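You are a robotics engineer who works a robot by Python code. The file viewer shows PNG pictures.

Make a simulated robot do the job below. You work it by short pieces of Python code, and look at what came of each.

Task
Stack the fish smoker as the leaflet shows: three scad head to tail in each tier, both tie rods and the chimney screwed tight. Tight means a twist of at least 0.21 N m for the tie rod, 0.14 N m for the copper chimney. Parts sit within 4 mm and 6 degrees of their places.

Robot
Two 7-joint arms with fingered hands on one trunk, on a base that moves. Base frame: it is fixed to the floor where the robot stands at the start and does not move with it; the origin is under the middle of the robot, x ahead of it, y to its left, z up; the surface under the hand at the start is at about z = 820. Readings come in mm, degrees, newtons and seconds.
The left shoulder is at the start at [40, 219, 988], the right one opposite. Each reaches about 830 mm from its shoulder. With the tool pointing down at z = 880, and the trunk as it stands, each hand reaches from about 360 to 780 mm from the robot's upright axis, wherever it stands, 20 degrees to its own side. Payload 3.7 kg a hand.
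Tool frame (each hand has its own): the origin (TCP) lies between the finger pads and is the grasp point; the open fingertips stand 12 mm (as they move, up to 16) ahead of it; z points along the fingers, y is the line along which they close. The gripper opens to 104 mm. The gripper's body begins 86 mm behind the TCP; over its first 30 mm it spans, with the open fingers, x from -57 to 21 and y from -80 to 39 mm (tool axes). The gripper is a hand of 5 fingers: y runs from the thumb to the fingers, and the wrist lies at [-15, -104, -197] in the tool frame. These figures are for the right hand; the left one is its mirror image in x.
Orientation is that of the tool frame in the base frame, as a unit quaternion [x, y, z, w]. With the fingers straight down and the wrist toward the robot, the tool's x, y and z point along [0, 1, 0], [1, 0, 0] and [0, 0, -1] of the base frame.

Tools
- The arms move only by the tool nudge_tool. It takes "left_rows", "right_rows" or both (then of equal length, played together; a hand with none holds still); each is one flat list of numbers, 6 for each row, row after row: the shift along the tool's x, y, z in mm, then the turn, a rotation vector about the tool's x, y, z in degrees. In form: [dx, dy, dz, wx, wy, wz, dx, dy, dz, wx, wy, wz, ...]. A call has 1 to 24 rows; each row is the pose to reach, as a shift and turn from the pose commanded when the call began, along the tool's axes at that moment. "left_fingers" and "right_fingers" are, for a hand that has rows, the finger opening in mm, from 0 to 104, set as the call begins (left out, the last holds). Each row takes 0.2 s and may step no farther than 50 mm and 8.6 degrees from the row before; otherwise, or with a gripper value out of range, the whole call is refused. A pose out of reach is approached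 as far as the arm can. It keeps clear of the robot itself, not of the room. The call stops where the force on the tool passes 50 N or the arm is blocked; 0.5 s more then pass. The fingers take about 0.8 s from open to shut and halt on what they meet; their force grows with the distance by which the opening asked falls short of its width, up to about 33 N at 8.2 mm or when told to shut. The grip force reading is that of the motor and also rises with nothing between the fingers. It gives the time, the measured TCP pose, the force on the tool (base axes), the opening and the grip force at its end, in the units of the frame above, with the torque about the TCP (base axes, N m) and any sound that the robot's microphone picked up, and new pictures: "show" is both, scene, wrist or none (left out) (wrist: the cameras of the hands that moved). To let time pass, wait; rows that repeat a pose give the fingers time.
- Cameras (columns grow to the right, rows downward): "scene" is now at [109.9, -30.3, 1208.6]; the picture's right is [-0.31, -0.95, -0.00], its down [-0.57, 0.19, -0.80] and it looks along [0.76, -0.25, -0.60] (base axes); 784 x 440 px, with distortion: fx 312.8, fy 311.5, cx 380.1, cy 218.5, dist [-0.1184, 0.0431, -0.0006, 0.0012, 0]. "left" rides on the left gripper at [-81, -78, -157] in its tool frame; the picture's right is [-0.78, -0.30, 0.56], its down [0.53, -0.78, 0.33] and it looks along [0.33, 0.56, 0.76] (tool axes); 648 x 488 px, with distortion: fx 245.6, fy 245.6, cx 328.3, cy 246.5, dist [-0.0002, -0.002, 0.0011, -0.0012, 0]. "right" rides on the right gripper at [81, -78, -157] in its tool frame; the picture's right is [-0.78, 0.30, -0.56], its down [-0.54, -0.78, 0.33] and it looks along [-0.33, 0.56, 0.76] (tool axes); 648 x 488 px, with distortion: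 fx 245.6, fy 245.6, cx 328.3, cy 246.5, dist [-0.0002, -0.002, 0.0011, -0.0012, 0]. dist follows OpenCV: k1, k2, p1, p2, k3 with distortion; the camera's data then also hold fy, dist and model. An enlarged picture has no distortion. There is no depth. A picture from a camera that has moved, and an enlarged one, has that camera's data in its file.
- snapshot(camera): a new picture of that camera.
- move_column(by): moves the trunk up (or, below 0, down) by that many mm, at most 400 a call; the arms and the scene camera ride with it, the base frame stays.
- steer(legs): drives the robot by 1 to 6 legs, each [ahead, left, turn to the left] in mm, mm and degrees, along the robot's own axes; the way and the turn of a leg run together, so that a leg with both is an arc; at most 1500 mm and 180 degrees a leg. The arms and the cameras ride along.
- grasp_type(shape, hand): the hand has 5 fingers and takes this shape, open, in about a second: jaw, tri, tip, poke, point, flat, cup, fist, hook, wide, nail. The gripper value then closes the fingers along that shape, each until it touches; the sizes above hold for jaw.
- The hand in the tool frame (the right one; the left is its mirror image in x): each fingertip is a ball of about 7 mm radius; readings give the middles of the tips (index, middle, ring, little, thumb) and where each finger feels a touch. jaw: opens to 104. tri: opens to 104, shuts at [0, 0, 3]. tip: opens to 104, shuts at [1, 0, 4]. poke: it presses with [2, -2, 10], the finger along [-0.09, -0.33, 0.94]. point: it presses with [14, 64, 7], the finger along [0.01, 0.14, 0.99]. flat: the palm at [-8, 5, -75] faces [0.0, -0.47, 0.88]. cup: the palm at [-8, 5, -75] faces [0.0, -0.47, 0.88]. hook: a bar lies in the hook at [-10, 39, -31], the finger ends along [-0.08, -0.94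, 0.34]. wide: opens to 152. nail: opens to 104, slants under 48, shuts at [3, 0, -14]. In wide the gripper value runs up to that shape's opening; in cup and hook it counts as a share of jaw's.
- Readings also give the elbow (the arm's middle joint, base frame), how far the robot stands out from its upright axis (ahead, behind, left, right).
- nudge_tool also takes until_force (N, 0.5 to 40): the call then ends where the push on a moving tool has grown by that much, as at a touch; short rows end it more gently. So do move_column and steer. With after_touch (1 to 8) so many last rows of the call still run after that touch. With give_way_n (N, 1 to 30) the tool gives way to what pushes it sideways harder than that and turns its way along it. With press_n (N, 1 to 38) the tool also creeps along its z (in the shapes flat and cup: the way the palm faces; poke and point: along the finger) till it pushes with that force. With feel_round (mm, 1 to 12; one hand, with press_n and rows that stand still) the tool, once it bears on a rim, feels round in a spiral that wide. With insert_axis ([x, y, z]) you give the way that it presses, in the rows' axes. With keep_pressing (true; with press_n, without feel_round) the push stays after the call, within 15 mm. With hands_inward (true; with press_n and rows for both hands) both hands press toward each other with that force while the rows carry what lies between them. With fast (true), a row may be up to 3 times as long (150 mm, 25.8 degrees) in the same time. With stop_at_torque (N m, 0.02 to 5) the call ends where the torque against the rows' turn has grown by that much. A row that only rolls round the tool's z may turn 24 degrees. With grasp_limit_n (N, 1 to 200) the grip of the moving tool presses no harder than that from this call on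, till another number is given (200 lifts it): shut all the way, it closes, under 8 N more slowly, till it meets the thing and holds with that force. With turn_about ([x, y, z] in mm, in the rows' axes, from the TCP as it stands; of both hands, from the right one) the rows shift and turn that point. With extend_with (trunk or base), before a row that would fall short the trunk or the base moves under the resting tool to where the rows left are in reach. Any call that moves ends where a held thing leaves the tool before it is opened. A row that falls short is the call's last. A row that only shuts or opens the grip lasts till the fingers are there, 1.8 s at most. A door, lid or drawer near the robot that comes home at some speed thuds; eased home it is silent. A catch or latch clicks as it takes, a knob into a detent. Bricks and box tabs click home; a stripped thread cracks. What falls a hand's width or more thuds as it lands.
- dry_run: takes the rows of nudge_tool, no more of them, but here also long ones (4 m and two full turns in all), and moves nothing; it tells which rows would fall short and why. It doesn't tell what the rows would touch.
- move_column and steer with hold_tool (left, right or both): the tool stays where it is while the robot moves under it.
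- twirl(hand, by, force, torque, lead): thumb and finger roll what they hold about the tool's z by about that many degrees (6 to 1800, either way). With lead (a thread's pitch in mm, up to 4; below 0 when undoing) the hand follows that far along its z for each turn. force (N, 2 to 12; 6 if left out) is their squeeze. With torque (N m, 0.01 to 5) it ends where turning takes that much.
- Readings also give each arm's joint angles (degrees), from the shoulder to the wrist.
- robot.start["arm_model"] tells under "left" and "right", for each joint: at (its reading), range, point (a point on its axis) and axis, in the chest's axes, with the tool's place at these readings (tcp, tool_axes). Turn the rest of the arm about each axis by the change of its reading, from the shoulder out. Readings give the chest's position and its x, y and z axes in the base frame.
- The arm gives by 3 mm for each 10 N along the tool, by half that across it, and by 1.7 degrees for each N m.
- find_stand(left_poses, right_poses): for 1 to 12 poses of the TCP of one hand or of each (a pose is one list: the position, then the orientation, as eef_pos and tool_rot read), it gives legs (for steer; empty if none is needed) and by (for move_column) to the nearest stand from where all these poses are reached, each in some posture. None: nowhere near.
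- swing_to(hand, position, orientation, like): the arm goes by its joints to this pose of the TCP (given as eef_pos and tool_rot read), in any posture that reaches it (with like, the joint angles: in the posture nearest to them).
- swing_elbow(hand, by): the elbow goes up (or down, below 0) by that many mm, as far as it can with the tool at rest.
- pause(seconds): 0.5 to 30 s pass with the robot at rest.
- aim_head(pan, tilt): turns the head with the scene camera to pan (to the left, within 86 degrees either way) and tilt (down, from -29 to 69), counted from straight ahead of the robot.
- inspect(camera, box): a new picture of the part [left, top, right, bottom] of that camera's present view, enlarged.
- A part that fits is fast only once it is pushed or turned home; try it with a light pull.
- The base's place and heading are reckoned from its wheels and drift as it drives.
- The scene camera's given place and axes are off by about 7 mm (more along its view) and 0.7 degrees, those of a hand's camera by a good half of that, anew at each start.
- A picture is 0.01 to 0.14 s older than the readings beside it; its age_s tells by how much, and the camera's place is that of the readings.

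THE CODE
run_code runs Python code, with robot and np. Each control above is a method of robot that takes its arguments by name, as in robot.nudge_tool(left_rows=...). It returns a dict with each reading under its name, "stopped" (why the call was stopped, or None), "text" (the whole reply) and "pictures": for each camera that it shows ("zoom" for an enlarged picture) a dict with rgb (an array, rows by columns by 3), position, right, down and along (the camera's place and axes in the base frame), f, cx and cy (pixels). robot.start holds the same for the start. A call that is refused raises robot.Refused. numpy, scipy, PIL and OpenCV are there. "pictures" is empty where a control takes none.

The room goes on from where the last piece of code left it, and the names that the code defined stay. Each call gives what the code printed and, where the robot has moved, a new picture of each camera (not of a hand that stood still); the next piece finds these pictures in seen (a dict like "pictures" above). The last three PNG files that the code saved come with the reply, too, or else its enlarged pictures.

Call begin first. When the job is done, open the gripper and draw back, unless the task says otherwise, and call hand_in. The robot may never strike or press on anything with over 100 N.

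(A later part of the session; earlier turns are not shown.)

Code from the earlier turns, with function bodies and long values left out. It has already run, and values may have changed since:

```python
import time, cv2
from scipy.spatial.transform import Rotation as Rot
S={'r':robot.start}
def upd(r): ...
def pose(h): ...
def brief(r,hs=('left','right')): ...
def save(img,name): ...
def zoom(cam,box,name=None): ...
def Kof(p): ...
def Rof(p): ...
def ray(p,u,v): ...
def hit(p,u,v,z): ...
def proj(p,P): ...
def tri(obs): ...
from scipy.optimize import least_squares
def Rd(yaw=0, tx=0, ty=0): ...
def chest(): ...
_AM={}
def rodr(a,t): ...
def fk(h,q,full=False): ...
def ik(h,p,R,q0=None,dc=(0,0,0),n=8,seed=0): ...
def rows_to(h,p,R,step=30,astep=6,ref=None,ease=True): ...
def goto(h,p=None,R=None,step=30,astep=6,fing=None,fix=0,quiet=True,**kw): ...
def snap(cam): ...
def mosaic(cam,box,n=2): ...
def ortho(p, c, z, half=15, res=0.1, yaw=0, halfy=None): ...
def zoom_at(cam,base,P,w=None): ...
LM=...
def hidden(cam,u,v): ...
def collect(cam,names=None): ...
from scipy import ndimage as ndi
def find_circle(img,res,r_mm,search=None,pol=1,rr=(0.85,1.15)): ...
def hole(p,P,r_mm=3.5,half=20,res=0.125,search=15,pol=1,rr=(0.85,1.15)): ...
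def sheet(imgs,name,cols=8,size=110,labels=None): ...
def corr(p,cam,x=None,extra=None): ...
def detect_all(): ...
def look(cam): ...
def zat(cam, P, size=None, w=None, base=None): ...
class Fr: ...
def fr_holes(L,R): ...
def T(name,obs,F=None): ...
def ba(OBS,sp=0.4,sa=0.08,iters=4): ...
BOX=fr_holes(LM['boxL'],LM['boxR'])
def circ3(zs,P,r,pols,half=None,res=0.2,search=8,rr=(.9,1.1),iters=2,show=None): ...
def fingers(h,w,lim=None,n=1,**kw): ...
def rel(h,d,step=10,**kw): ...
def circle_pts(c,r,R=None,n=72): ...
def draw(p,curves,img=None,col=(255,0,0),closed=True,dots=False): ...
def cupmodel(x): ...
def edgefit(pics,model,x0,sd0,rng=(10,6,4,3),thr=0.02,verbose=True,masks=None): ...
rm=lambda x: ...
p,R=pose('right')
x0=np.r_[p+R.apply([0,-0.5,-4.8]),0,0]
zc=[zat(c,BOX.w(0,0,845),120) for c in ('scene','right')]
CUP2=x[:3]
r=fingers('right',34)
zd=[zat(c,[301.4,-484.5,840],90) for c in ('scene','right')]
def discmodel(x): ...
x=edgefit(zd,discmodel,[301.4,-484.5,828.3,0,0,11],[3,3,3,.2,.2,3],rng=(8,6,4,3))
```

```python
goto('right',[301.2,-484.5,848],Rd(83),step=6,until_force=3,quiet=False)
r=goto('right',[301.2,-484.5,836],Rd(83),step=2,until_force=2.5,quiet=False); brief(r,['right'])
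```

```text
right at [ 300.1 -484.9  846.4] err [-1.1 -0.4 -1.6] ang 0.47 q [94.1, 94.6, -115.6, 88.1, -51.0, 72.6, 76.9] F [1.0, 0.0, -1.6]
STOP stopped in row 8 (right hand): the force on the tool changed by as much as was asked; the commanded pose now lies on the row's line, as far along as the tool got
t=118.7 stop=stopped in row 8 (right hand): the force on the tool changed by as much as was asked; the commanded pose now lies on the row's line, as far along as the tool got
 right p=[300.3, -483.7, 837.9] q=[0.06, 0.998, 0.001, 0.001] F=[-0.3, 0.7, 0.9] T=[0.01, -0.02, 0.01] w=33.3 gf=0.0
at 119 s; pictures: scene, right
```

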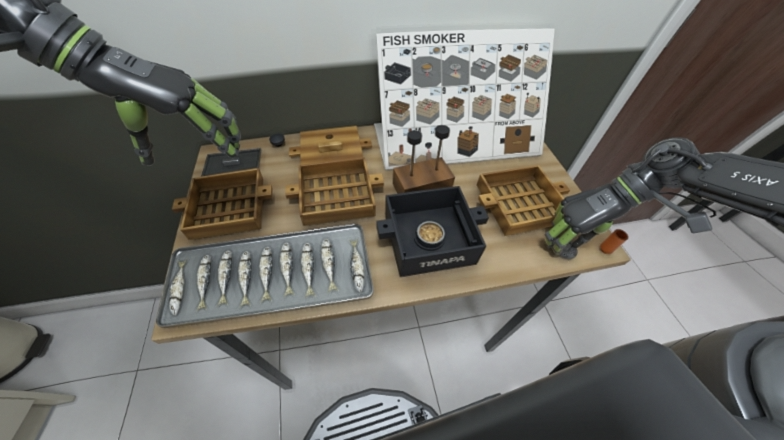

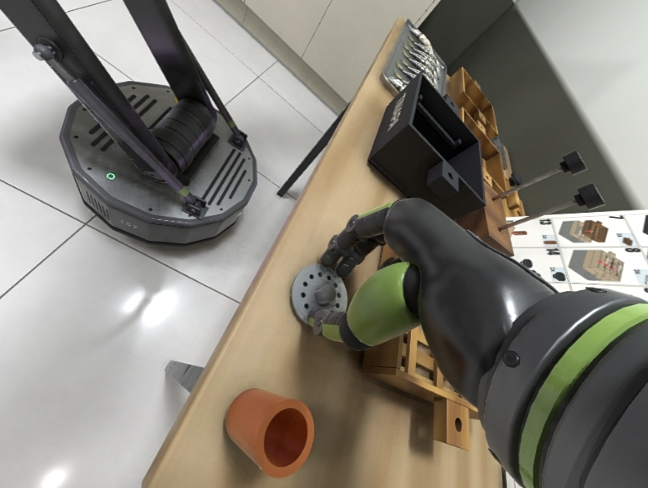

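```python
rel('right',[0.7,-0.5,1.0],quiet=False)
r=fingers('right',0,lim=7)
r=rel('right',[0,0,24],step=5,quiet=False)
r=upd(robot.pause(seconds=0.6)); brief(r,['right']); print(r['right_fingertips'],r.get('right_touch'))
p,R=pose('right')
zd=[zat(c,p,90) for c in ('scene','right')]
x=edgefit(zd,discmodel,np.r_[p+[0,0,-10.5],0,0,11],[3,3,3,4,4,.1],rng=(12,8,6,4,3)); print('tool',R.inv().apply(x[:3]-p))
save(np.hstack([draw(z,discmodel(x))[:440,a:a+450] for z,a in zip(zd,(170,100))]),'b.png')
```

```text
right at [ 301.9 -483.6  839.1] err [0.9 0.6 0.2] ang 0.00 q [92.9, 93.5, -116.5, 86.9, -49.3, 71.2, 75.3] F [0.0, -0.4, 0.2]
right w 5.3 gf 5.5 F [0.4, -0.4, 0.6] p [302.1, -483.4, 839.5] tips [[9.4, 11.5, 4.8], [-8.3, 9.4, 4.6], [-24.5, -7.4, -59.1], [-36.1, -8.5, -64.8], [1.7, -11.1, 3.6]] ['right_touch: [[5.9, 6.8, 4.7], [-3.2, 6.1, 4.2], -, -, [1.4, -5.4, 2.5]]'] None
right at [ 302.  -486.2  862.7] err [-0.1 -2.8 -0.8] ang 0.11 q [94.3, 95.2, -112.8, 87.9, -51.1, 75.3, 78.2] F [-0.1, 0.2, -0.3]
t=123.6 stop=None
 right p=[302.4, -486.0, 862.9] q=[0.06, 0.998, 0.002, 0.001] F=[0.3, -0.2, 0.7] T=[0.03, 0.01, 0.03] w=6.2 gf=4.7
[[8.1, 12.2, 3.4], [-8.7, 8.6, 4.2], [-24.7, -5.3, -64.2], [-36.1, -5.2, -68.4], [0.0, -11.4, 3.4]] [[6.3, 8.0, 4.3], [-3.9, 6.7, 3.8], None, None, [0.6, -5.4, 2.8]]
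fit [ 301.53 -483.1   851.14   -0.8     2.55   11.01] inl 101/216
tool [ 1.23  2.73 11.77]
at 124 s; pictures: scene, right, b.png
```

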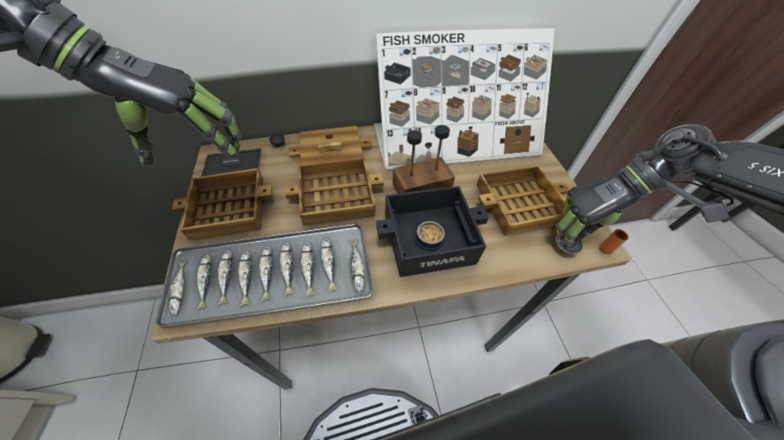

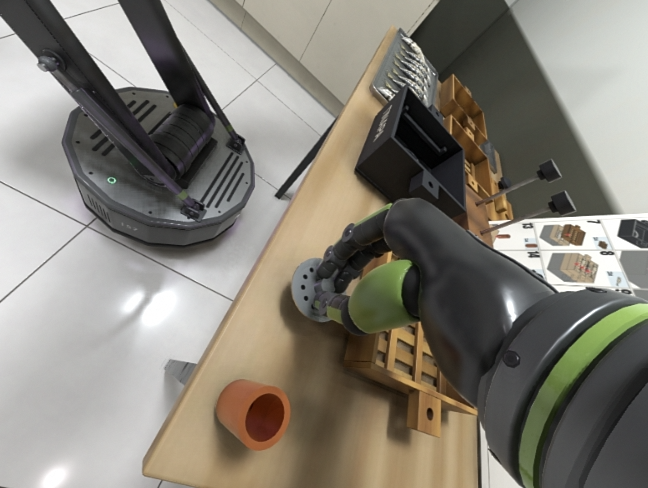

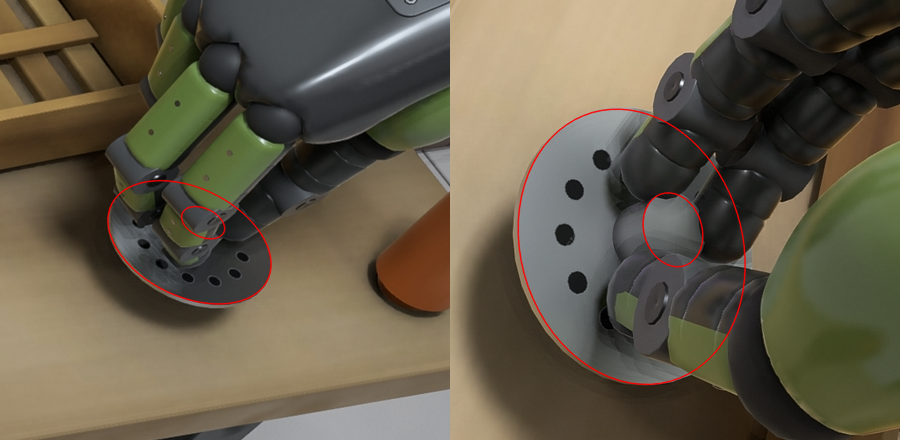

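```python
off=Rd(83).apply([1.2,2.3,0]); tg=CUP2-off
goto('right',[302,-486,945],Rd(83),step=15)
goto('right',[tg[0],tg[1],945],Rd(83),step=20)
for z in (910,890,877):
    r=goto('right',[tg[0],tg[1],z],Rd(83),step=8,until_force=3,quiet=False)
    if r['stopped']: break
p,R=pose('right')
zd=[zat(c,p+[0,0,-12],100) for c in ('scene','right')]
x=edgefit(zd,discmodel,np.r_[p+R.apply([1.2,2.3,11.7]),-.8,2.5,11],[3,3,2,3,3,.1],rng=(8,6,4,3)); print('tool',R.inv().apply(x[:3]-p),'rel cup',x[:3]-CUP2)
save(np.hstack([draw(z,discmodel(x))[:440,a:a+450] for z,a in zip(zd,(170,100))]),'b.png')
```

```text
right at [ 412.5 -226.4  943.6] err [ 4.69 -0.09 -1.4 ] ang 0.42 q [95.6, 67.8, -101.9, 108.9, -61.9, 57.3, 128.1] F [0.5, 0.5, -0.4]
right at [ 404.7 -227.3  910.4] err [-3.11 -0.99  0.4 ] ang 0.35 q [91.5, 68.1, -103.2, 109.3, -63.7, 53.3, 125.6] F [2.0, -0.2, 0.1]
right at [ 407.7 -223.8  889.2] err [-0.11  2.51 -0.8 ] ang 0.26 q [88.7, 66.8, -103.8, 107.9, -64.2, 50.6, 124.3] F [0.3, -0.4, -0.7]
right at [ 408.7 -228.2  878.2] err [ 0.89 -1.89  1.2 ] ang 0.26 q [87.2, 66.7, -104.1, 106.7, -64.1, 49.7, 122.5] F [0.1, -0.2, 0.0]
fit [ 405.77 -224.58  867.35   -3.84   -0.52   11.  ] inl 113/216
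tool [ 3.3   3.22 10.87] rel cup [-1.12 -0.7  16.66]
at 134 s; pictures: scene, right, b.png
```

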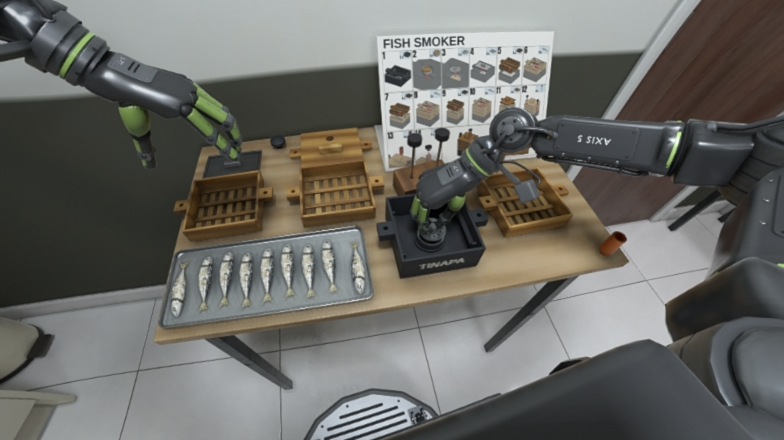

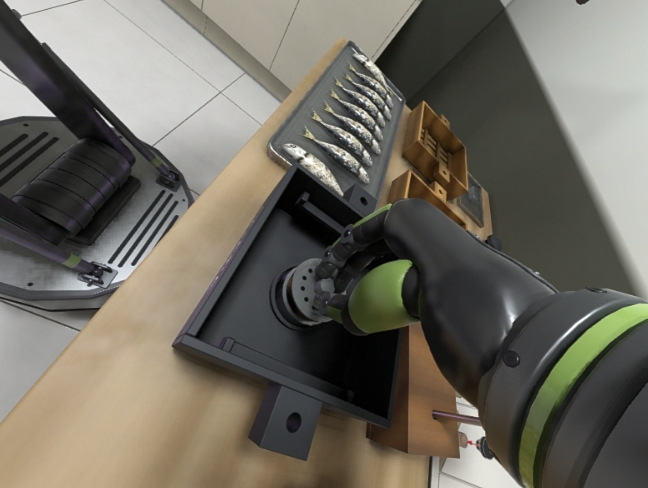

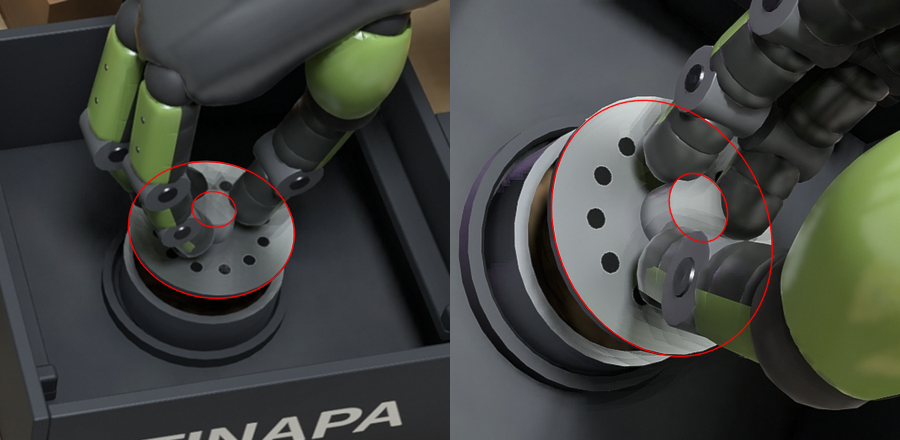

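```python
def servo(h,p,R=None,tol=0.5,n=5,gain=0.8,**kw):
    p=np.array(p,float)
    for k in range(n):
        p1,R1=pose(h); e=p-p1
        ea=0 if R is None else np.degrees((R1.inv()*R).magnitude())
        if np.linalg.norm(e)<tol and ea<0.3: break
        Rt=R1 if R is None else R1*Rot.from_rotvec((R1.inv()*R).as_rotvec()*gain)
        g=gain if np.linalg.norm(e)<5 else 1
        r=goto(h,p1+e*g,Rt,step=6,**kw)
        if r['stopped']: break
    p1,R1=pose(h); print(h,'servo n=%d'%k,'err',p1-p, 'ang %.2f'%(0 if R is None else np.degrees((R1.inv()*R).magnitude())))
    return S['r']
tg=p+np.array([1.1,0.9,0])
servo('right',[tg[0],tg[1],872.5],until_force=3)
r=rel('right',[0,0,-12],step=1.5,until_force=2.5,quiet=False); brief(r,['right'])
p,R=pose('right')
zd=[zat(c,p+[0,0,-12],100) for c in ('scene','right')]
x=edgefit(zd,discmodel,np.r_[p+R.apply([2.5,2.8,11]),0,0,11],[3,3,2,3,3,.1],rng=(8,6,4,3)); print('tool',R.inv().apply(x[:3]-p),'rel cup',x[:3]-CUP2)
save(np.hstack([z['rgb'][:440,a:a+450] for z,a in zip(zd,(170,100))]),'b.png')
```

```text
right at [ 408.7 -225.5  870.3] err [-1.1  1.8 -2.2] ang 0.00 q [86.2, 66.1, -104.3, 106.2, -64.4, 48.7, 122.1] F [0.3, -0.2, 0.2]
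right servo n=4 err [ 0.1 -1.1 -0.2] ang 0.00
right at [ 409.5 -227.2  862.1] err [-0.4  1.2  1.8] ang 0.00 q [85.0, 65.7, -104.4, 105.4, -64.4, 47.9, 121.1] F [0.9, 0.1, 1.1]
t=139.2 stop=None
 right p=[409.5, -227.2, 862.1] q=[0.061, 0.998, 0.001, -0.002] F=[0.9, 0.1, 1.1] T=[0.02, -0.01, 0.04] w=4.5 gf=5.0
fit [ 407.77 -225.02  850.73    1.66   -1.12   11.01] inl 92/216
tool [ 1.94  1.93 11.38] rel cup [ 0.87 -1.14  0.04]
at 139 s; pictures: scene, right, b.png
```

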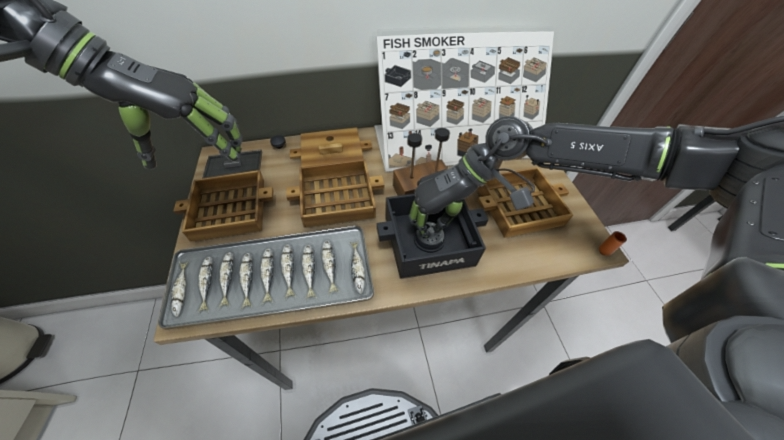

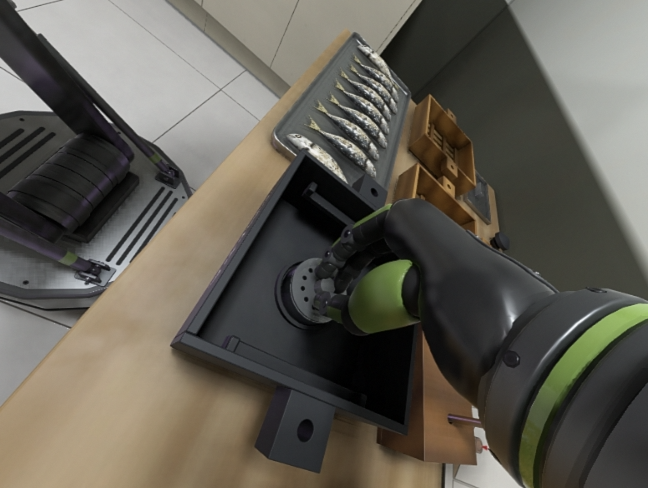

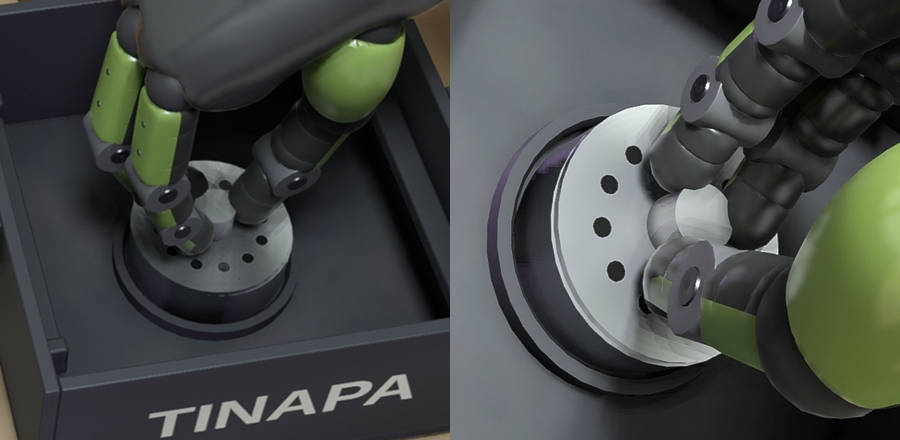

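```python
r=fingers('right',28)
rel('right',[0,0,20],step=5)
rel('right',[0,0,70],step=20)
upd(robot.pause(seconds=0.5))
zd=[zat(c,BOX.w(0,0,850),100) for c in ('scene','right')]
x=edgefit(zd,discmodel,np.r_[CUP2+[0,0,2],0,0,11],[3,3,2,3,3,.1],rng=(8,6,4,3)); print('rel cup',x[:3]-CUP2,'box',BOX.l(x[:3]))
save(np.hstack([draw(z,discmodel(x))[:440,a:a+450] for z,a in zip(zd,(170,100))]),'a.png')
goto('right',[380,-440,1060],Rd(83))
z=zat('scene',[770,190,830],200); save(z['rgb'],'b.png'); zt=[z]
z=zat('left',[770,190,830],200); save(z['rgb'],'c.png'); zt.append(z)
```

```text
right w 27.4 gf 0.0 F [-0.2, 0.1, 0.2] p [409.5, -227.2, 861.8] tips [[8.5, 22.6, 3.9], [-8.6, 21.4, 3.5], [-24.7, -5.4, -57.2], [-37.3, -8.5, -63.2], [-0.1, -21.6, 2.4]] [] None
fit [ 406.51 -224.12  852.59   -0.23    0.09   10.99] inl 191/216
rel cup [-0.38 -0.24  1.9 ] box [ -0.56   0.24 852.59]
at 147 s; pictures: scene, right, a.png, b.png, c.png
```

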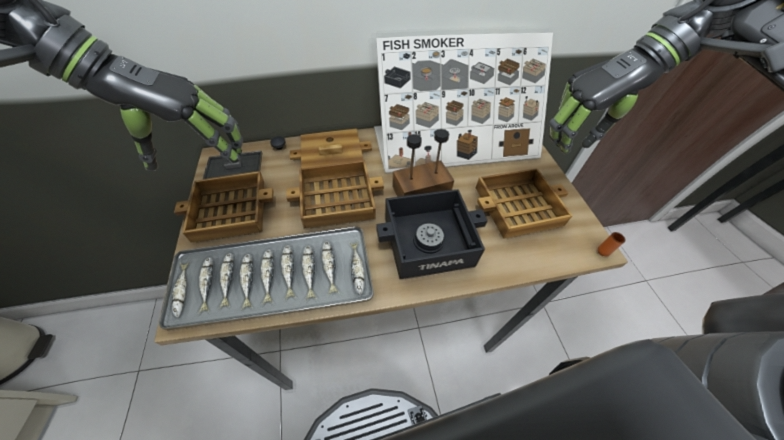

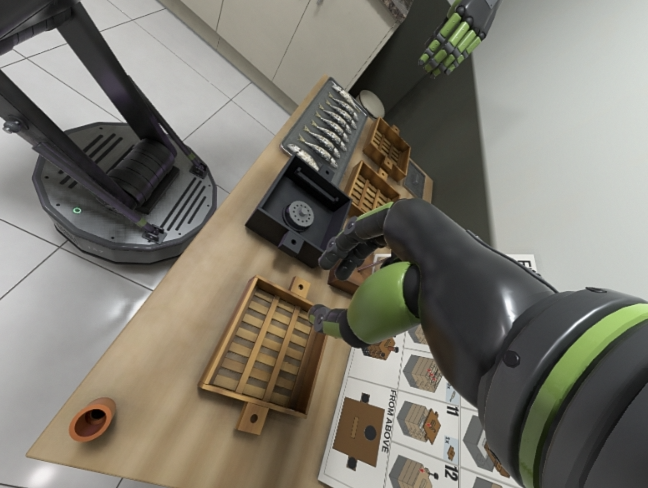

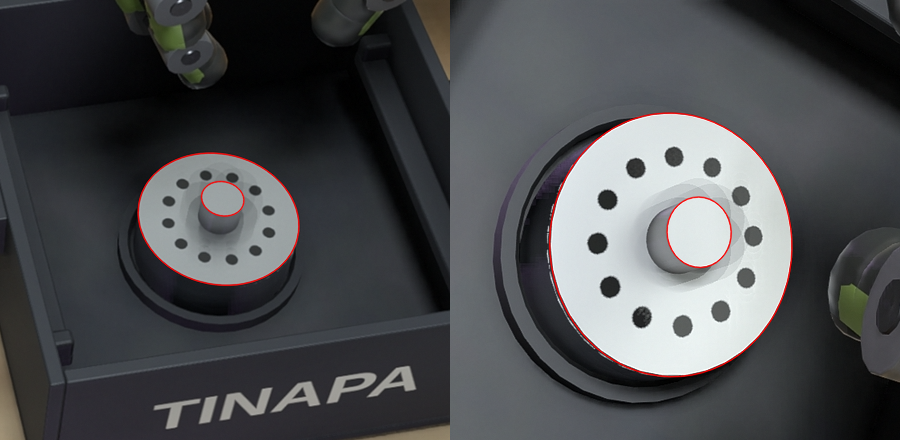

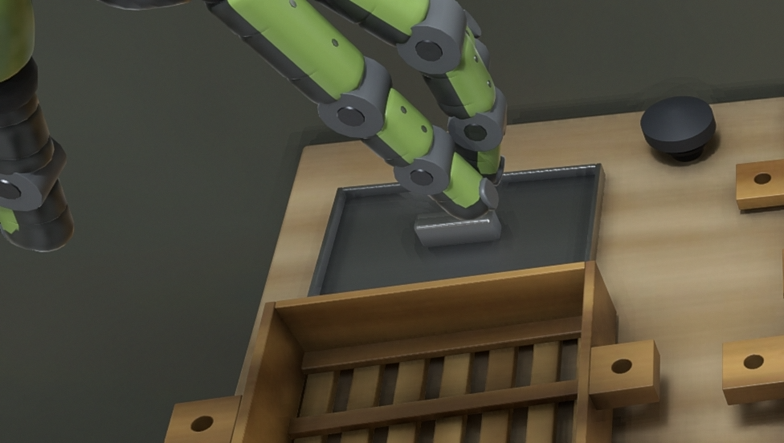

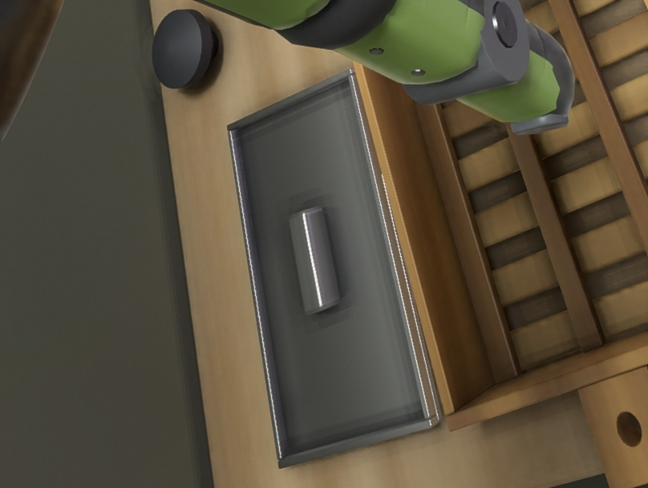

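```python
def ik1(h,p,R,q0,dc=(0,0,0),w=1.0):
    c,CA=chest(); c=c+np.array(dc); pc=CA.T@(np.array(p)-c); Rc=CA.T@R.as_matrix()
    rg=_AM[h][5]; mid=rg.mean(1); half=(rg[:,1]-rg[:,0])/2
    def f(q):
        a,B=fk(h,q); M=Rc.T@B; return np.r_[a-pc,100*np.array([M[2,1]-M[1,2],M[0,2]-M[2,0],M[1,0]-M[0,1]]),30*(3-np.trace(M)),w*((q-mid)/half)**5]
    s=least_squares(f,np.clip(q0,rg[:,0]+1,rg[:,1]-1),bounds=(rg[:,0],rg[:,1]),max_nfev=40)
    mar=np.min(np.minimum(s.x-rg[:,0],rg[:,1]-s.x))
    return (round(mar) if np.linalg.norm(s.fun[:7])<1.5 else -99),s.x.round(0)
qB=[75,10,-85,81,41,-63,41]
t0=time.time()
for dc in [(0,0,0),(0,-120,0),(0,-220,0),(-50,-220,0),(40,-120,0),(0,-220,-100),(0,-120,-100)]:
    out=[]
    for p,y in [([780,190,840],-7),([407,-224,880],-7),([407,-224,1000],-7),([420,270,835],-97),([390,-67,835],-97),([741,-89,850],-7),([621,260,860],-97),([418,-137,980],-97)]:
        out.append(ik1('left',p,Rd(y),qB,dc)[0])
    out2=[ik1('right',p,Rd(y),q,dc)[0] for p,y,q in [([396,-312,900],83,[82,61,-104,102,-66,46,121]),([428,-550,860],83,[82,61,-104,102,-66,46,121]),([390,-20,835],83,[82,61,-104,102,-66,46,121]),([407,-224,950],173,[86,34,-109,77,-61,94,46]),([407,-224,950],-7,[52,58,-76,128,27,-79,79])]]
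    print(dc,out,out2)
print(time.time()-t0)
```

```text
(0, 0, 0) [-99, 4, 4, 46, 43, -99, -99, 30] [42, 24, 2, 17, 7]
(0, -120, 0) [-99, 24, 25, 36, 40, -99, -99, 39] [32, 42, 5, 22, 12]
(0, -220, 0) [-99, 24, 21, 24, 39, -99, -99, 40] [18, 51, 5, 23, 17]
(-50, -220, 0) [-99, 34, 31, 17, 51, -99, -99, 42] [28, 48, 7, 16, 21]
(40, -120, 0) [-99, 22, 23, 39, 31, 24, -99, 35] [23, 45, 7, 26, 4]
(0, -220, -100) [-99, 21, 22, 18, 33, 26, -99, 37] [18, 42, 9, 15, 25]
(0, -120, -100) [-99, 25, 26, 28, 34, -99, -99, 40] [30, 32, 12, 15, 14]
7.633261203765869
at 147 s; pictures: none, as the robot has not moved
```

```python
goto('right',[300,-400,1060],Rd(90))
print(ik1('left',[500,170,1100],Rd(-7),qB))
m_,q=ik1('left',[500,170,1100],Rd(-7),qB)
r=upd(robot.swing_to(hand='left',position=[500,170,1100],orientation=list(Rd(-7).as_quat()),like=[float(v) for v in q])); brief(r,['left']); print(r['left_joint angles'])
r=upd(robot.grasp_type(shape='tri',hand='left'))
fingers('left',40)
r=upd(robot.steer(legs=[[110,-40,0]])); print(r['stopped'],r['robot x, y, heading'],r['left_eef_pos'],r['right_eef_pos'],r['chest position'])
r=upd(robot.aim_head(pan=0,tilt=52))
```

```text
right at [ 301.2 -402.3 1062.1] err [ 1.2 -2.3  2.1] ang 0.16 q [102.8, 94.2, -84.8, 104.5, -49.8, 97.5, 109.1] F [0.5, 0.2, 0.1]
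(33, array([106.,  49., -86., 111.,  76., -81.,  56.]))
t=152.5 stop=None
 left p=[500.0, 169.7, 1100.6] q=[0.75, 0.661, -0.001, 0.0] F=[-0.5, -1.0, 0.3] T=[-0.02, 0.01, -0.01] w=103.6 gf=0.1
[104.7, 49.2, -83.5, 110.8, 75.1, -81.6, 55.6]
left w 39.7 gf 0.0 F [-0.2, 0.4, -0.5] p [500.1, 169.5, 1100.8] tips [[-9.5, 27.1, 4.0], [8.5, 26.4, 4.3], [24.4, -7.9, -55.7], [35.4, -7.9, -62.4], [0.0, -27.9, 2.7]] [] None
None [104.3, -39.8, -0.2] [604.9, 129.3, 1100.2] [407.7, -440.7, 1060.7] [108.4, -40.6, 1168.2]
at 158 s; pictures: scene, right, left
```

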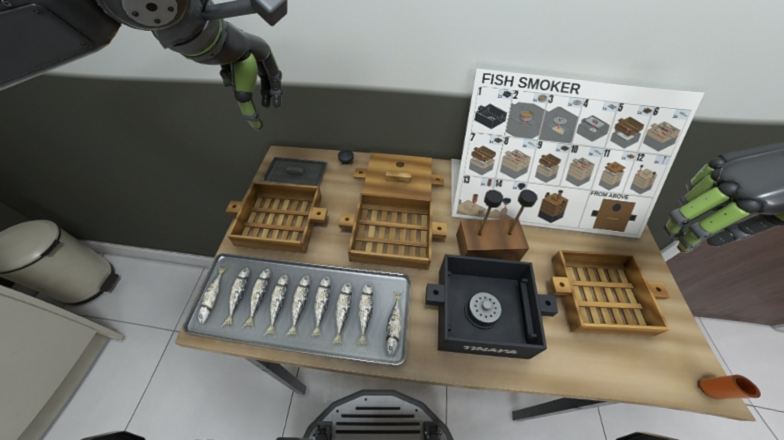

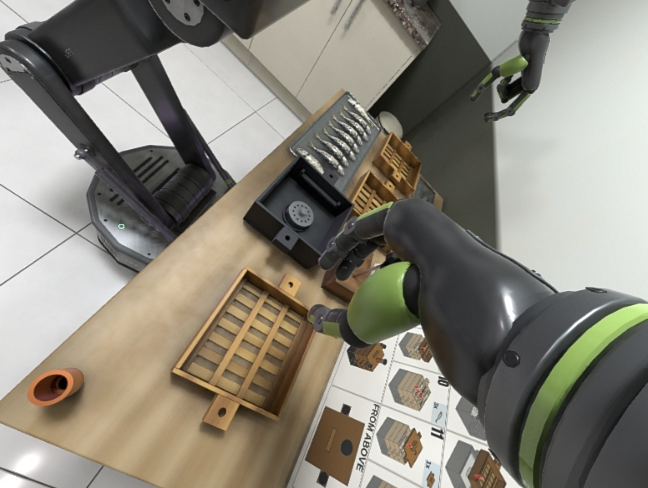

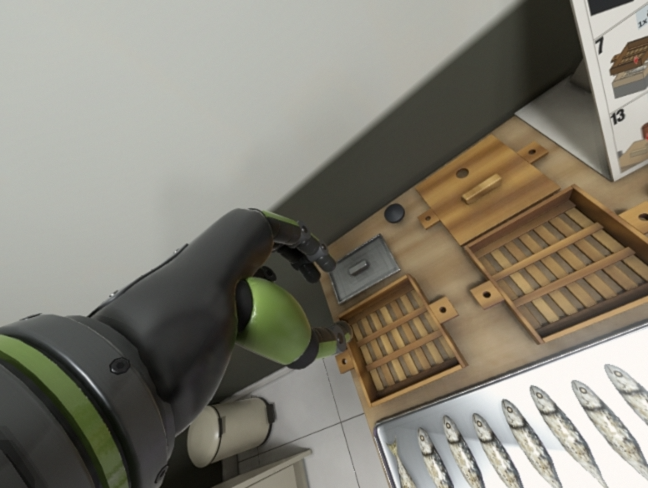

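```python
W=Fr((0,0),0)
def rigid2(A,B):
    A=np.array(A)[:,:2];B=np.array(B)[:,:2];a=A-A.mean(0);b=B-B.mean(0)
    th=np.arctan2((a[:,0]*b[:,1]-a[:,1]*b[:,0]).sum(),(a*b).sum()); R=np.array([[np.cos(th),-np.sin(th)],[np.sin(th),np.cos(th)]])
    t=B.mean(0)-R@A.mean(0); return Fr(t,np.degrees(th)),B-(A@R.T+t)
def find_hole(cam,P,base=None,search=12,rr=(.93,1.07),r=4.5):
    z=zat(cam,P,base=base)
    if z is None: return None,0,None,None
    X,r_,s,v,uv=hole(z,np.array(P,float),r,half=search+r+4,search=search,rr=rr); return X,s,v,(z,*uv)
def register(names,cam='scene',setW=True):
    global W
    b=look(cam);A=[];B=[];used=[]
    for n in names:
        X,s,v,ob=find_hole(cam,W.w(LM[n]),b)
        if s>0.8: A.append(LM[n]);B.append(X);used.append(n)
    F,e=rigid2(A,B); print(cam,F,dict(zip(used,np.round(e,1).tolist())))
    if setW: W=F
    return F
def tiny(): save(np.zeros((4,4,3),np.uint8),'t.png')
register(['boxL','boxR','t1R','t1L','t2L','t2R','t3L','lidL'])
register(['t1R','t2L','t2R','lidL','lidR'],'left',False)
register(['boxL','boxR','t3L','t3R'],'right',False)
goto('left',[715,190,960],Rd(-7)); upd(robot.pause(seconds=0.5))
zt=[zat(c,[775,190,830],150) for c in ('scene','left')]
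for z,n in zip(zt,'abc'): save(z['rgb'],n+'.png')
```

```text
scene Fr(-1.09,1.70,yaw 0.03) {'boxL': [-0.1, 0.1], 'boxR': [-0.0, -0.1], 't1R': [0.1, -0.0], 't1L': [-0.1, -0.1], 't2L': [0.0, 0.0], 't2R': [-0.1, -0.0], 't3L': [-0.0, -0.1], 'lidL': [0.2, 0.1]}
left Fr(-1.60,0.72,yaw 0.01) {'t1R': [0.0, 0.0], 't2L': [-0.0, 0.0], 'lidL': [-0.1, 0.0], 'lidR': [0.1, -0.1]}
right Fr(-1.98,1.11,yaw 0.02) {'boxL': [-0.0, 0.3], 'boxR': [0.1, -0.1], 't3L': [-0.1, -0.2], 't3R': [0.0, -0.0]}
at 161 s; pictures: scene, left, a.png, b.png
```

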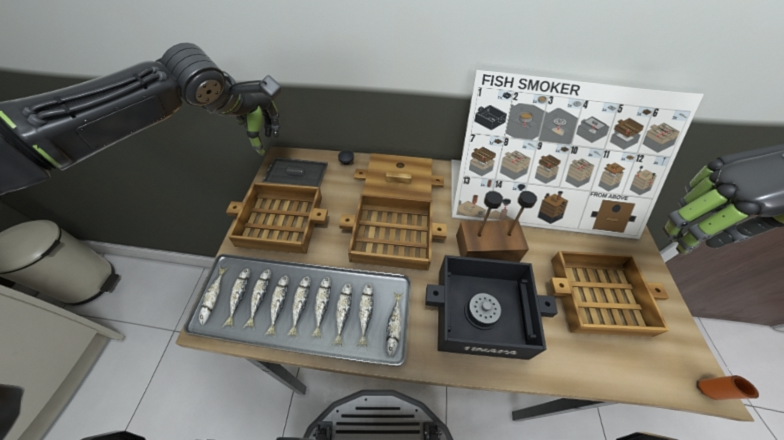

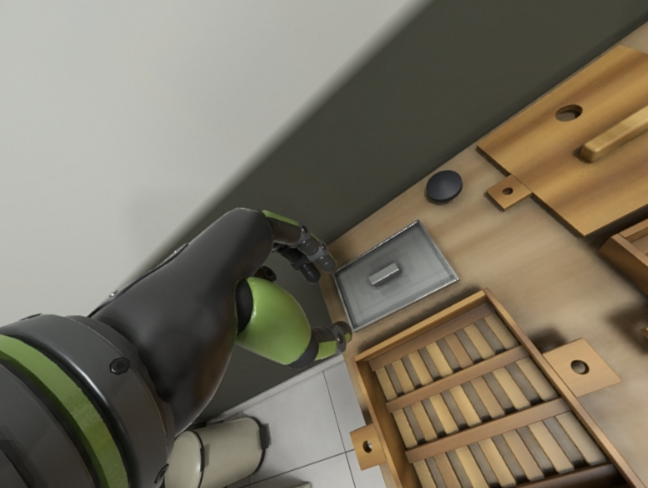

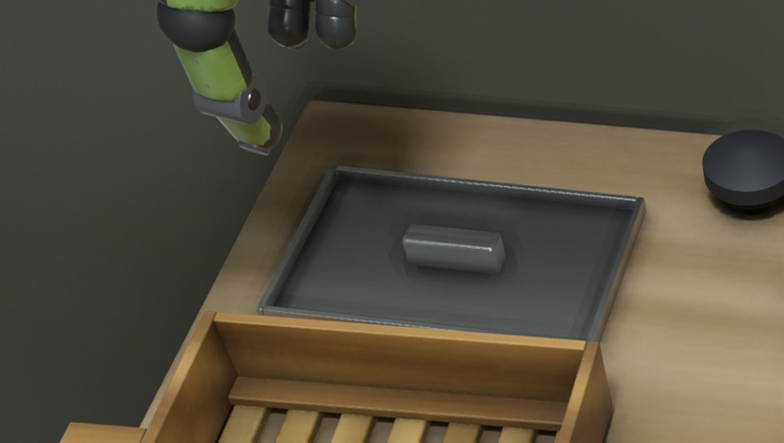

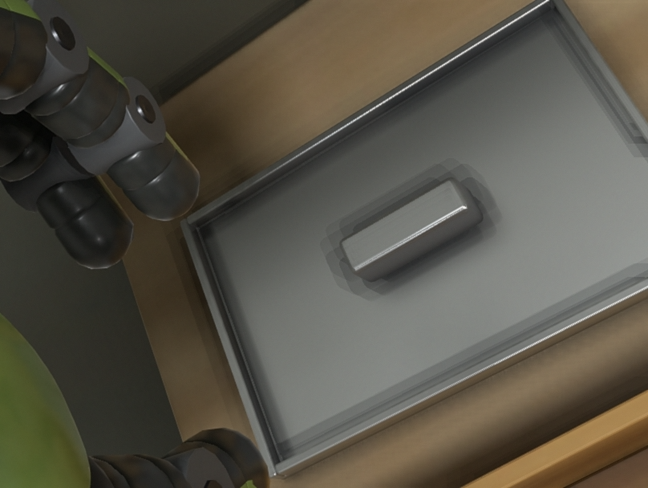

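```python
a,b=zt; I0=Fr((0,0),0)
BL=T('BL',[(a,334,167),(b,182,221)],I0); FL=T('FL',[(a,259,308),(b,274,474)],I0); BR=T('BR',[(a,645,198),(b,551,-3)],I0)
h1=T('hBL',[(a,409,224),(b,341,243)],I0);h2=T('hBR',[(a,499,232),(b,450,179)],I0);h3=T('hFR',[(a,496,251),(b,468,208)],I0);h4=T('hFL',[(a,404,242),(b,356,271)],I0)
T('hbotFR',[(a,501,273),(b,481,220)],I0)
print(np.linalg.norm(BL-FL),np.linalg.norm(BL-BR))
def seg(A,B,n=12,m=0.06):
    t=np.linspace(m,1-m,n)[:,None]; return np.array(A,float)*(1-t)+np.array(B,float)*t
def rect(hu,hv,z,n=12,u0=0,v0=0):
    c=[(u0+hu,v0+hv,z),(u0+hu,v0-hv,z),(u0-hu,v0-hv,z),(u0-hu,v0+hv,z)]; return [seg(c[i],c[(i+1)%4],n) for i in range(4)]
def xf(curves,x):
    R=Rot.from_euler('z',x[3],degrees=True)*Rot.from_rotvec([x[4],x[5],0],degrees=True); return [R.apply(C)+np.array(x[:3]) for C in curves]
c0=(FL+BR)/2; y0=np.degrees(np.arctan2(*(BL-BR)[[1,0]]))-90
tm=lambda x: xf(rect(x[6],x[7],0,20)+rect(x[6]-x[11],x[7]-x[11],0,20)+rect(x[8],x[9],x[10],8),x)
x=edgefit(zt,tm,[*c0,y0,0,0,np.linalg.norm(BL-FL)/2,np.linalg.norm(BL-BR)/2,5.5,19,(h1[2]+h3[2])/2-c0[2],2],[2,2,2,2,.01,.01,2,2,1,1,2,1],rng=(6,4,3)); TRAYX=x
save(np.hstack([draw(z,tm(x),closed=False)[:440,a_:a_+w_] for z,a_,w_ in zip(zt,(220,150),(450,498))]),'a.png')
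```

```text
BL [815.94 228.63 827.59] [0.27, 0.27]
FL [725.47 239.37 831.5 ] [0.09, 0.09]
BR [794.87  89.64 828.23] [1.3, 1.3]
hBL [766.71 183.13 839.86] [0.38, 0.38]
hBR [762.06 145.42 839.64] [0.38, 0.38]
hFR [752.92 146.14 837.35] [0.79, 0.79]
hFL [757.51 184.09 838.26] [0.22, 0.22]
hbotFR [753.24 146.63 824.24] [0.83, 0.83]
91.18877017065694 140.58219972783908
fit [760.07 165.24 830.01  -8.16  -0.     0.    45.24  70.93   5.14  19.06   8.77   2.81] inl 254/384
at 161 s; pictures: a.png
```

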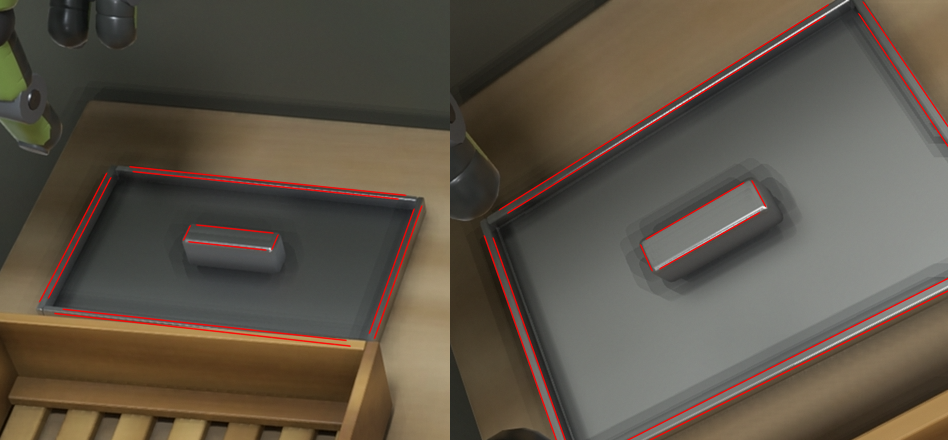

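```python
Rt=Rd(-8.2)
goto('left',[760,165.3,900],Rt,fing=32)
goto('left',[760,165.3,855],Rt,step=10,until_force=4)
servo('left',[760,165.3,848],Rt,tol=1,n=3,until_force=3)
r=rel('left',[0,0,-16],step=2,until_force=2.5,quiet=False); brief(r,['left'])
z=zat('left',[760,165,835],100); save(z['rgb'],'a.png')
```

```text
left at [761.2 162.5 855.6] err [ 1.2 -2.8  0.6] ang 0.76 q [78.5, 34.8, -92.2, 68.8, 63.1, -46.0, 36.6] F [-0.2, -0.6, 0.5]
left servo n=2 err [-1.4 -0.2 -1.2] ang 0.12
STOP stopped in row 11 (left hand): the force on the tool changed by as much as was asked; the commanded pose now lies on the row's line, as far along as the tool got
t=169.4 stop=stopped in row 11 (left hand): the force on the tool changed by as much as was asked; the commanded pose now lies on the row's line, as far along as the tool got
 left p=[759.6, 167.5, 835.1] q=[0.756, 0.655, 0.001, 0.002] F=[0.2, 1.1, 0.7] T=[-0.02, 0.02, 0.02] w=33.5 gf=0.0
at 169 s; pictures: scene, left, a.png
```

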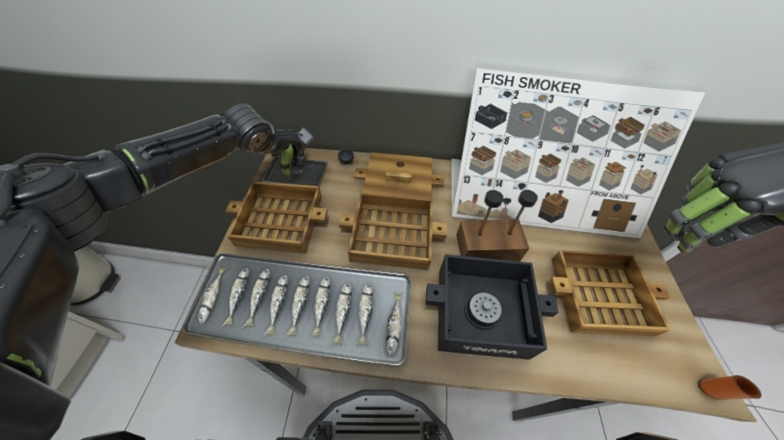

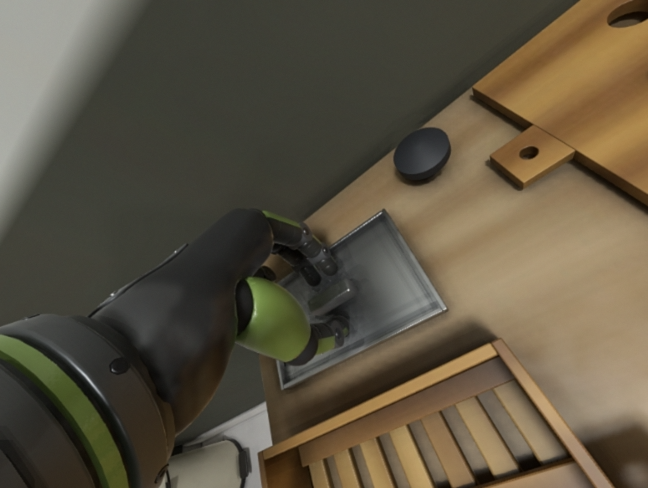

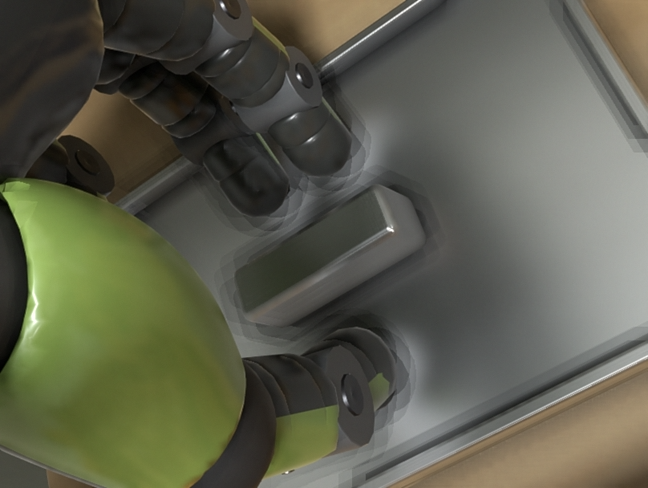

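```python
rel('left',[0.3,-1.2,1.5],quiet=False)
r=fingers('left',0,lim=14)
r=rel('left',[0,0,20],step=4,quiet=False)
r=upd(robot.pause(seconds=0.6)); print(r['left_mean force'],r['left_fingertips'],r.get('left_touch'),r['left_finger_force'])
p,R=pose('left')
tray=rect(45.24,70.93,0,20)+rect(42.4,68.1,0,20)+rect(5.14,19.06,8.8,8)
zt=[zat(c,p+[0,0,-6],150) for c in ('scene','left')]
x=edgefit(zt,lambda x:xf(tray,x),[p[0],p[1]-1,p[2]-6.5,-8.2,0,0],[3,3,3,3,4,4],rng=(14,10,6,4,3)); print('tool',R.inv().apply(x[:3]-p))
save(np.hstack([draw(z,xf(tray,x),closed=False)[:440,a_:a_+w_] for z,a_,w_ in zip(zt,(170,120),(450,528))]),'a.png')
```

```text
left at [760.6 166.1 837.1] err [ 0.7 -0.2  0.5] ang 0.18 q [76.5, 34.5, -92.2, 68.2, 60.5, -44.8, 38.2] F [0.2, -0.2, 0.1]
left w 6.9 gf 13.6 F [-0.7, -0.1, -0.1] p [760.4, 165.9, 837.2] tips [[-9.4, 9.0, 4.6], [9.3, 9.2, 3.7], [25.4, -6.8, -58.5], [36.1, -7.7, -63.9], [0.4, -12.8, 2.9]] ['left_touch: [[-8.9, 3.6, 3.6], [9.4, 3.5, 3.0], -, -, [0.1, -8.7, 3.1]]'] None
left at [760.6 167.  857. ] err [ 0.2  1.1 -0.2] ang 0.16 q [78.2, 35.4, -91.3, 70.0, 61.5, -47.2, 37.7] F [-0.1, -0.6, -1.1]
[-0.32, 0.15, -1.16] [[-9.1, 8.0, 4.5], [9.3, 9.2, 3.7], [25.2, -5.1, -67.0], [37.0, -4.3, -70.9], [0.4, -12.8, 2.9]] [[-8.5, 4.6, 3.7], [8.8, 4.2, 3.7], None, None, [0.0, -8.4, 2.8]] 13.6
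fit [757.82 165.68 850.36  -9.38   1.14   1.88] inl 231/384
tool [-1.32 -2.64  6.23]
at 174 s; pictures: scene, left, a.png
```

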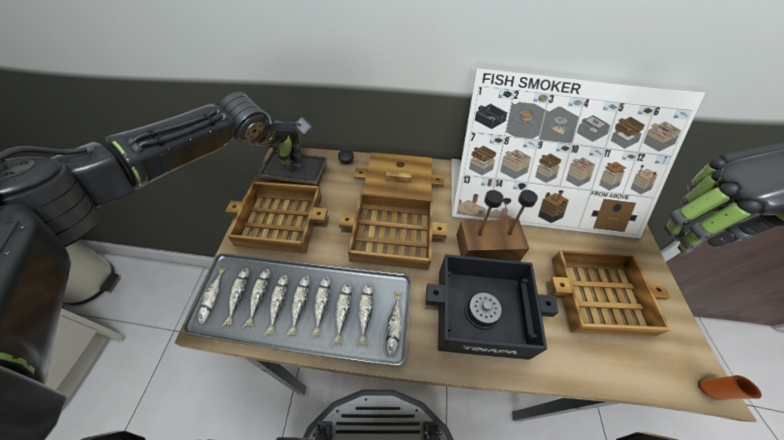

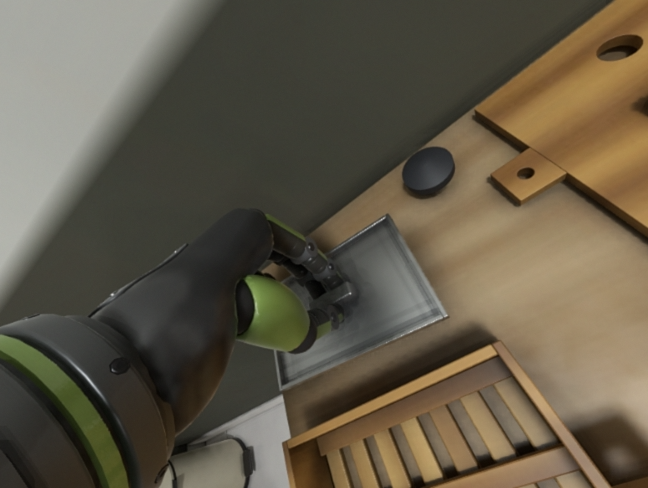

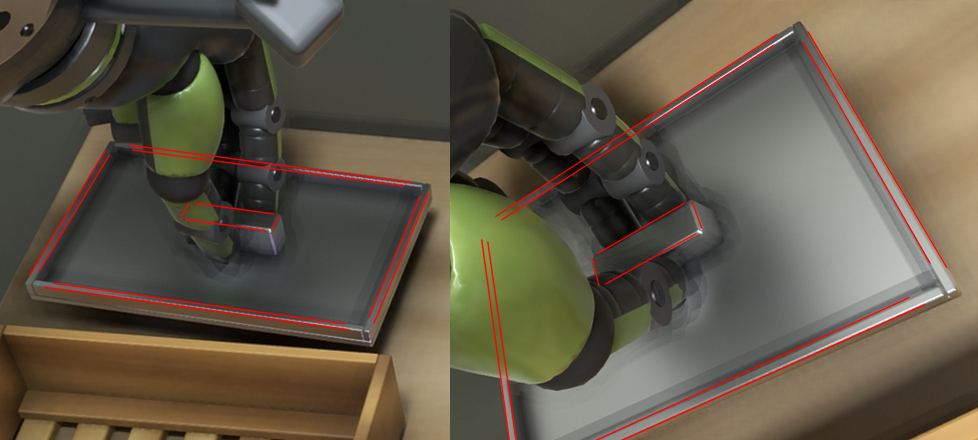

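```python
def x2R(x): return Rot.from_euler('z',x[3],degrees=True)*Rot.from_rotvec([x[4],x[5],0],degrees=True)
def R2x(P,R):
    yaw=R.as_euler('ZYX',degrees=True)[0]; v=(Rot.from_euler('z',-yaw,degrees=True)*R).as_rotvec(degrees=True); return np.r_[P,yaw+v[2],v[0],v[1]]
def grip_of(h,x):
    p,R=pose(h); return R.inv().apply(np.array(x[:3])-p),R.inv()*x2R(x)
def obj_x(h,g):
    p,R=pose(h); return R2x(p+R.apply(g[0]),R*g[1])
def tool_for(x,g):
    R=x2R(x)*g[1].inv(); return np.array(x[:3])-R.apply(g[0]),R
def drive_to(x,y,th=0):
    bx,by,bt=S['r']['robot x, y, heading']; d=Rot.from_euler('z',-bt,degrees=True).apply([x-bx,y-by,0])
    r=upd(robot.steer(legs=[[float(d[0]),float(d[1]),float(th-bt)]])); print('base',r['robot x, y, heading'],r['stopped']); return r
G=grip_of('left',x)
goto('left',[755,166,965],None,step=15)
goto('left',[630,140,965],None,step=25)
drive_to(-50,-210)
upd(robot.aim_head(pan=0,tilt=52))
register(['boxL','boxR','t2R','t3L','t3R','lidR'])
def boxfr():
    return fr_holes(W.w(LM['boxL']),W.w(LM['boxR']))
BOX=boxfr(); print(BOX)
zb=zat('scene',BOX.w(0,0,870),170); save(cv2.convertScaleAbs(zb['rgb'],alpha=1.6),'a.png')
```

```text
base [-46.3, -200.4, 0.1] None
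scene Fr(0.37,4.40,yaw 0.07) {'boxL': [0.1, -0.0], 'boxR': [-0.1, -0.1], 't2R': [-0.0, -0.1], 't3L': [0.1, -0.0], 't3R': [-0.1, 0.1], 'lidR': [0.0, 0.1]}
Fr(407.68,-219.52,yaw -6.88)
at 182 s; pictures: scene, right, left, a.png
```

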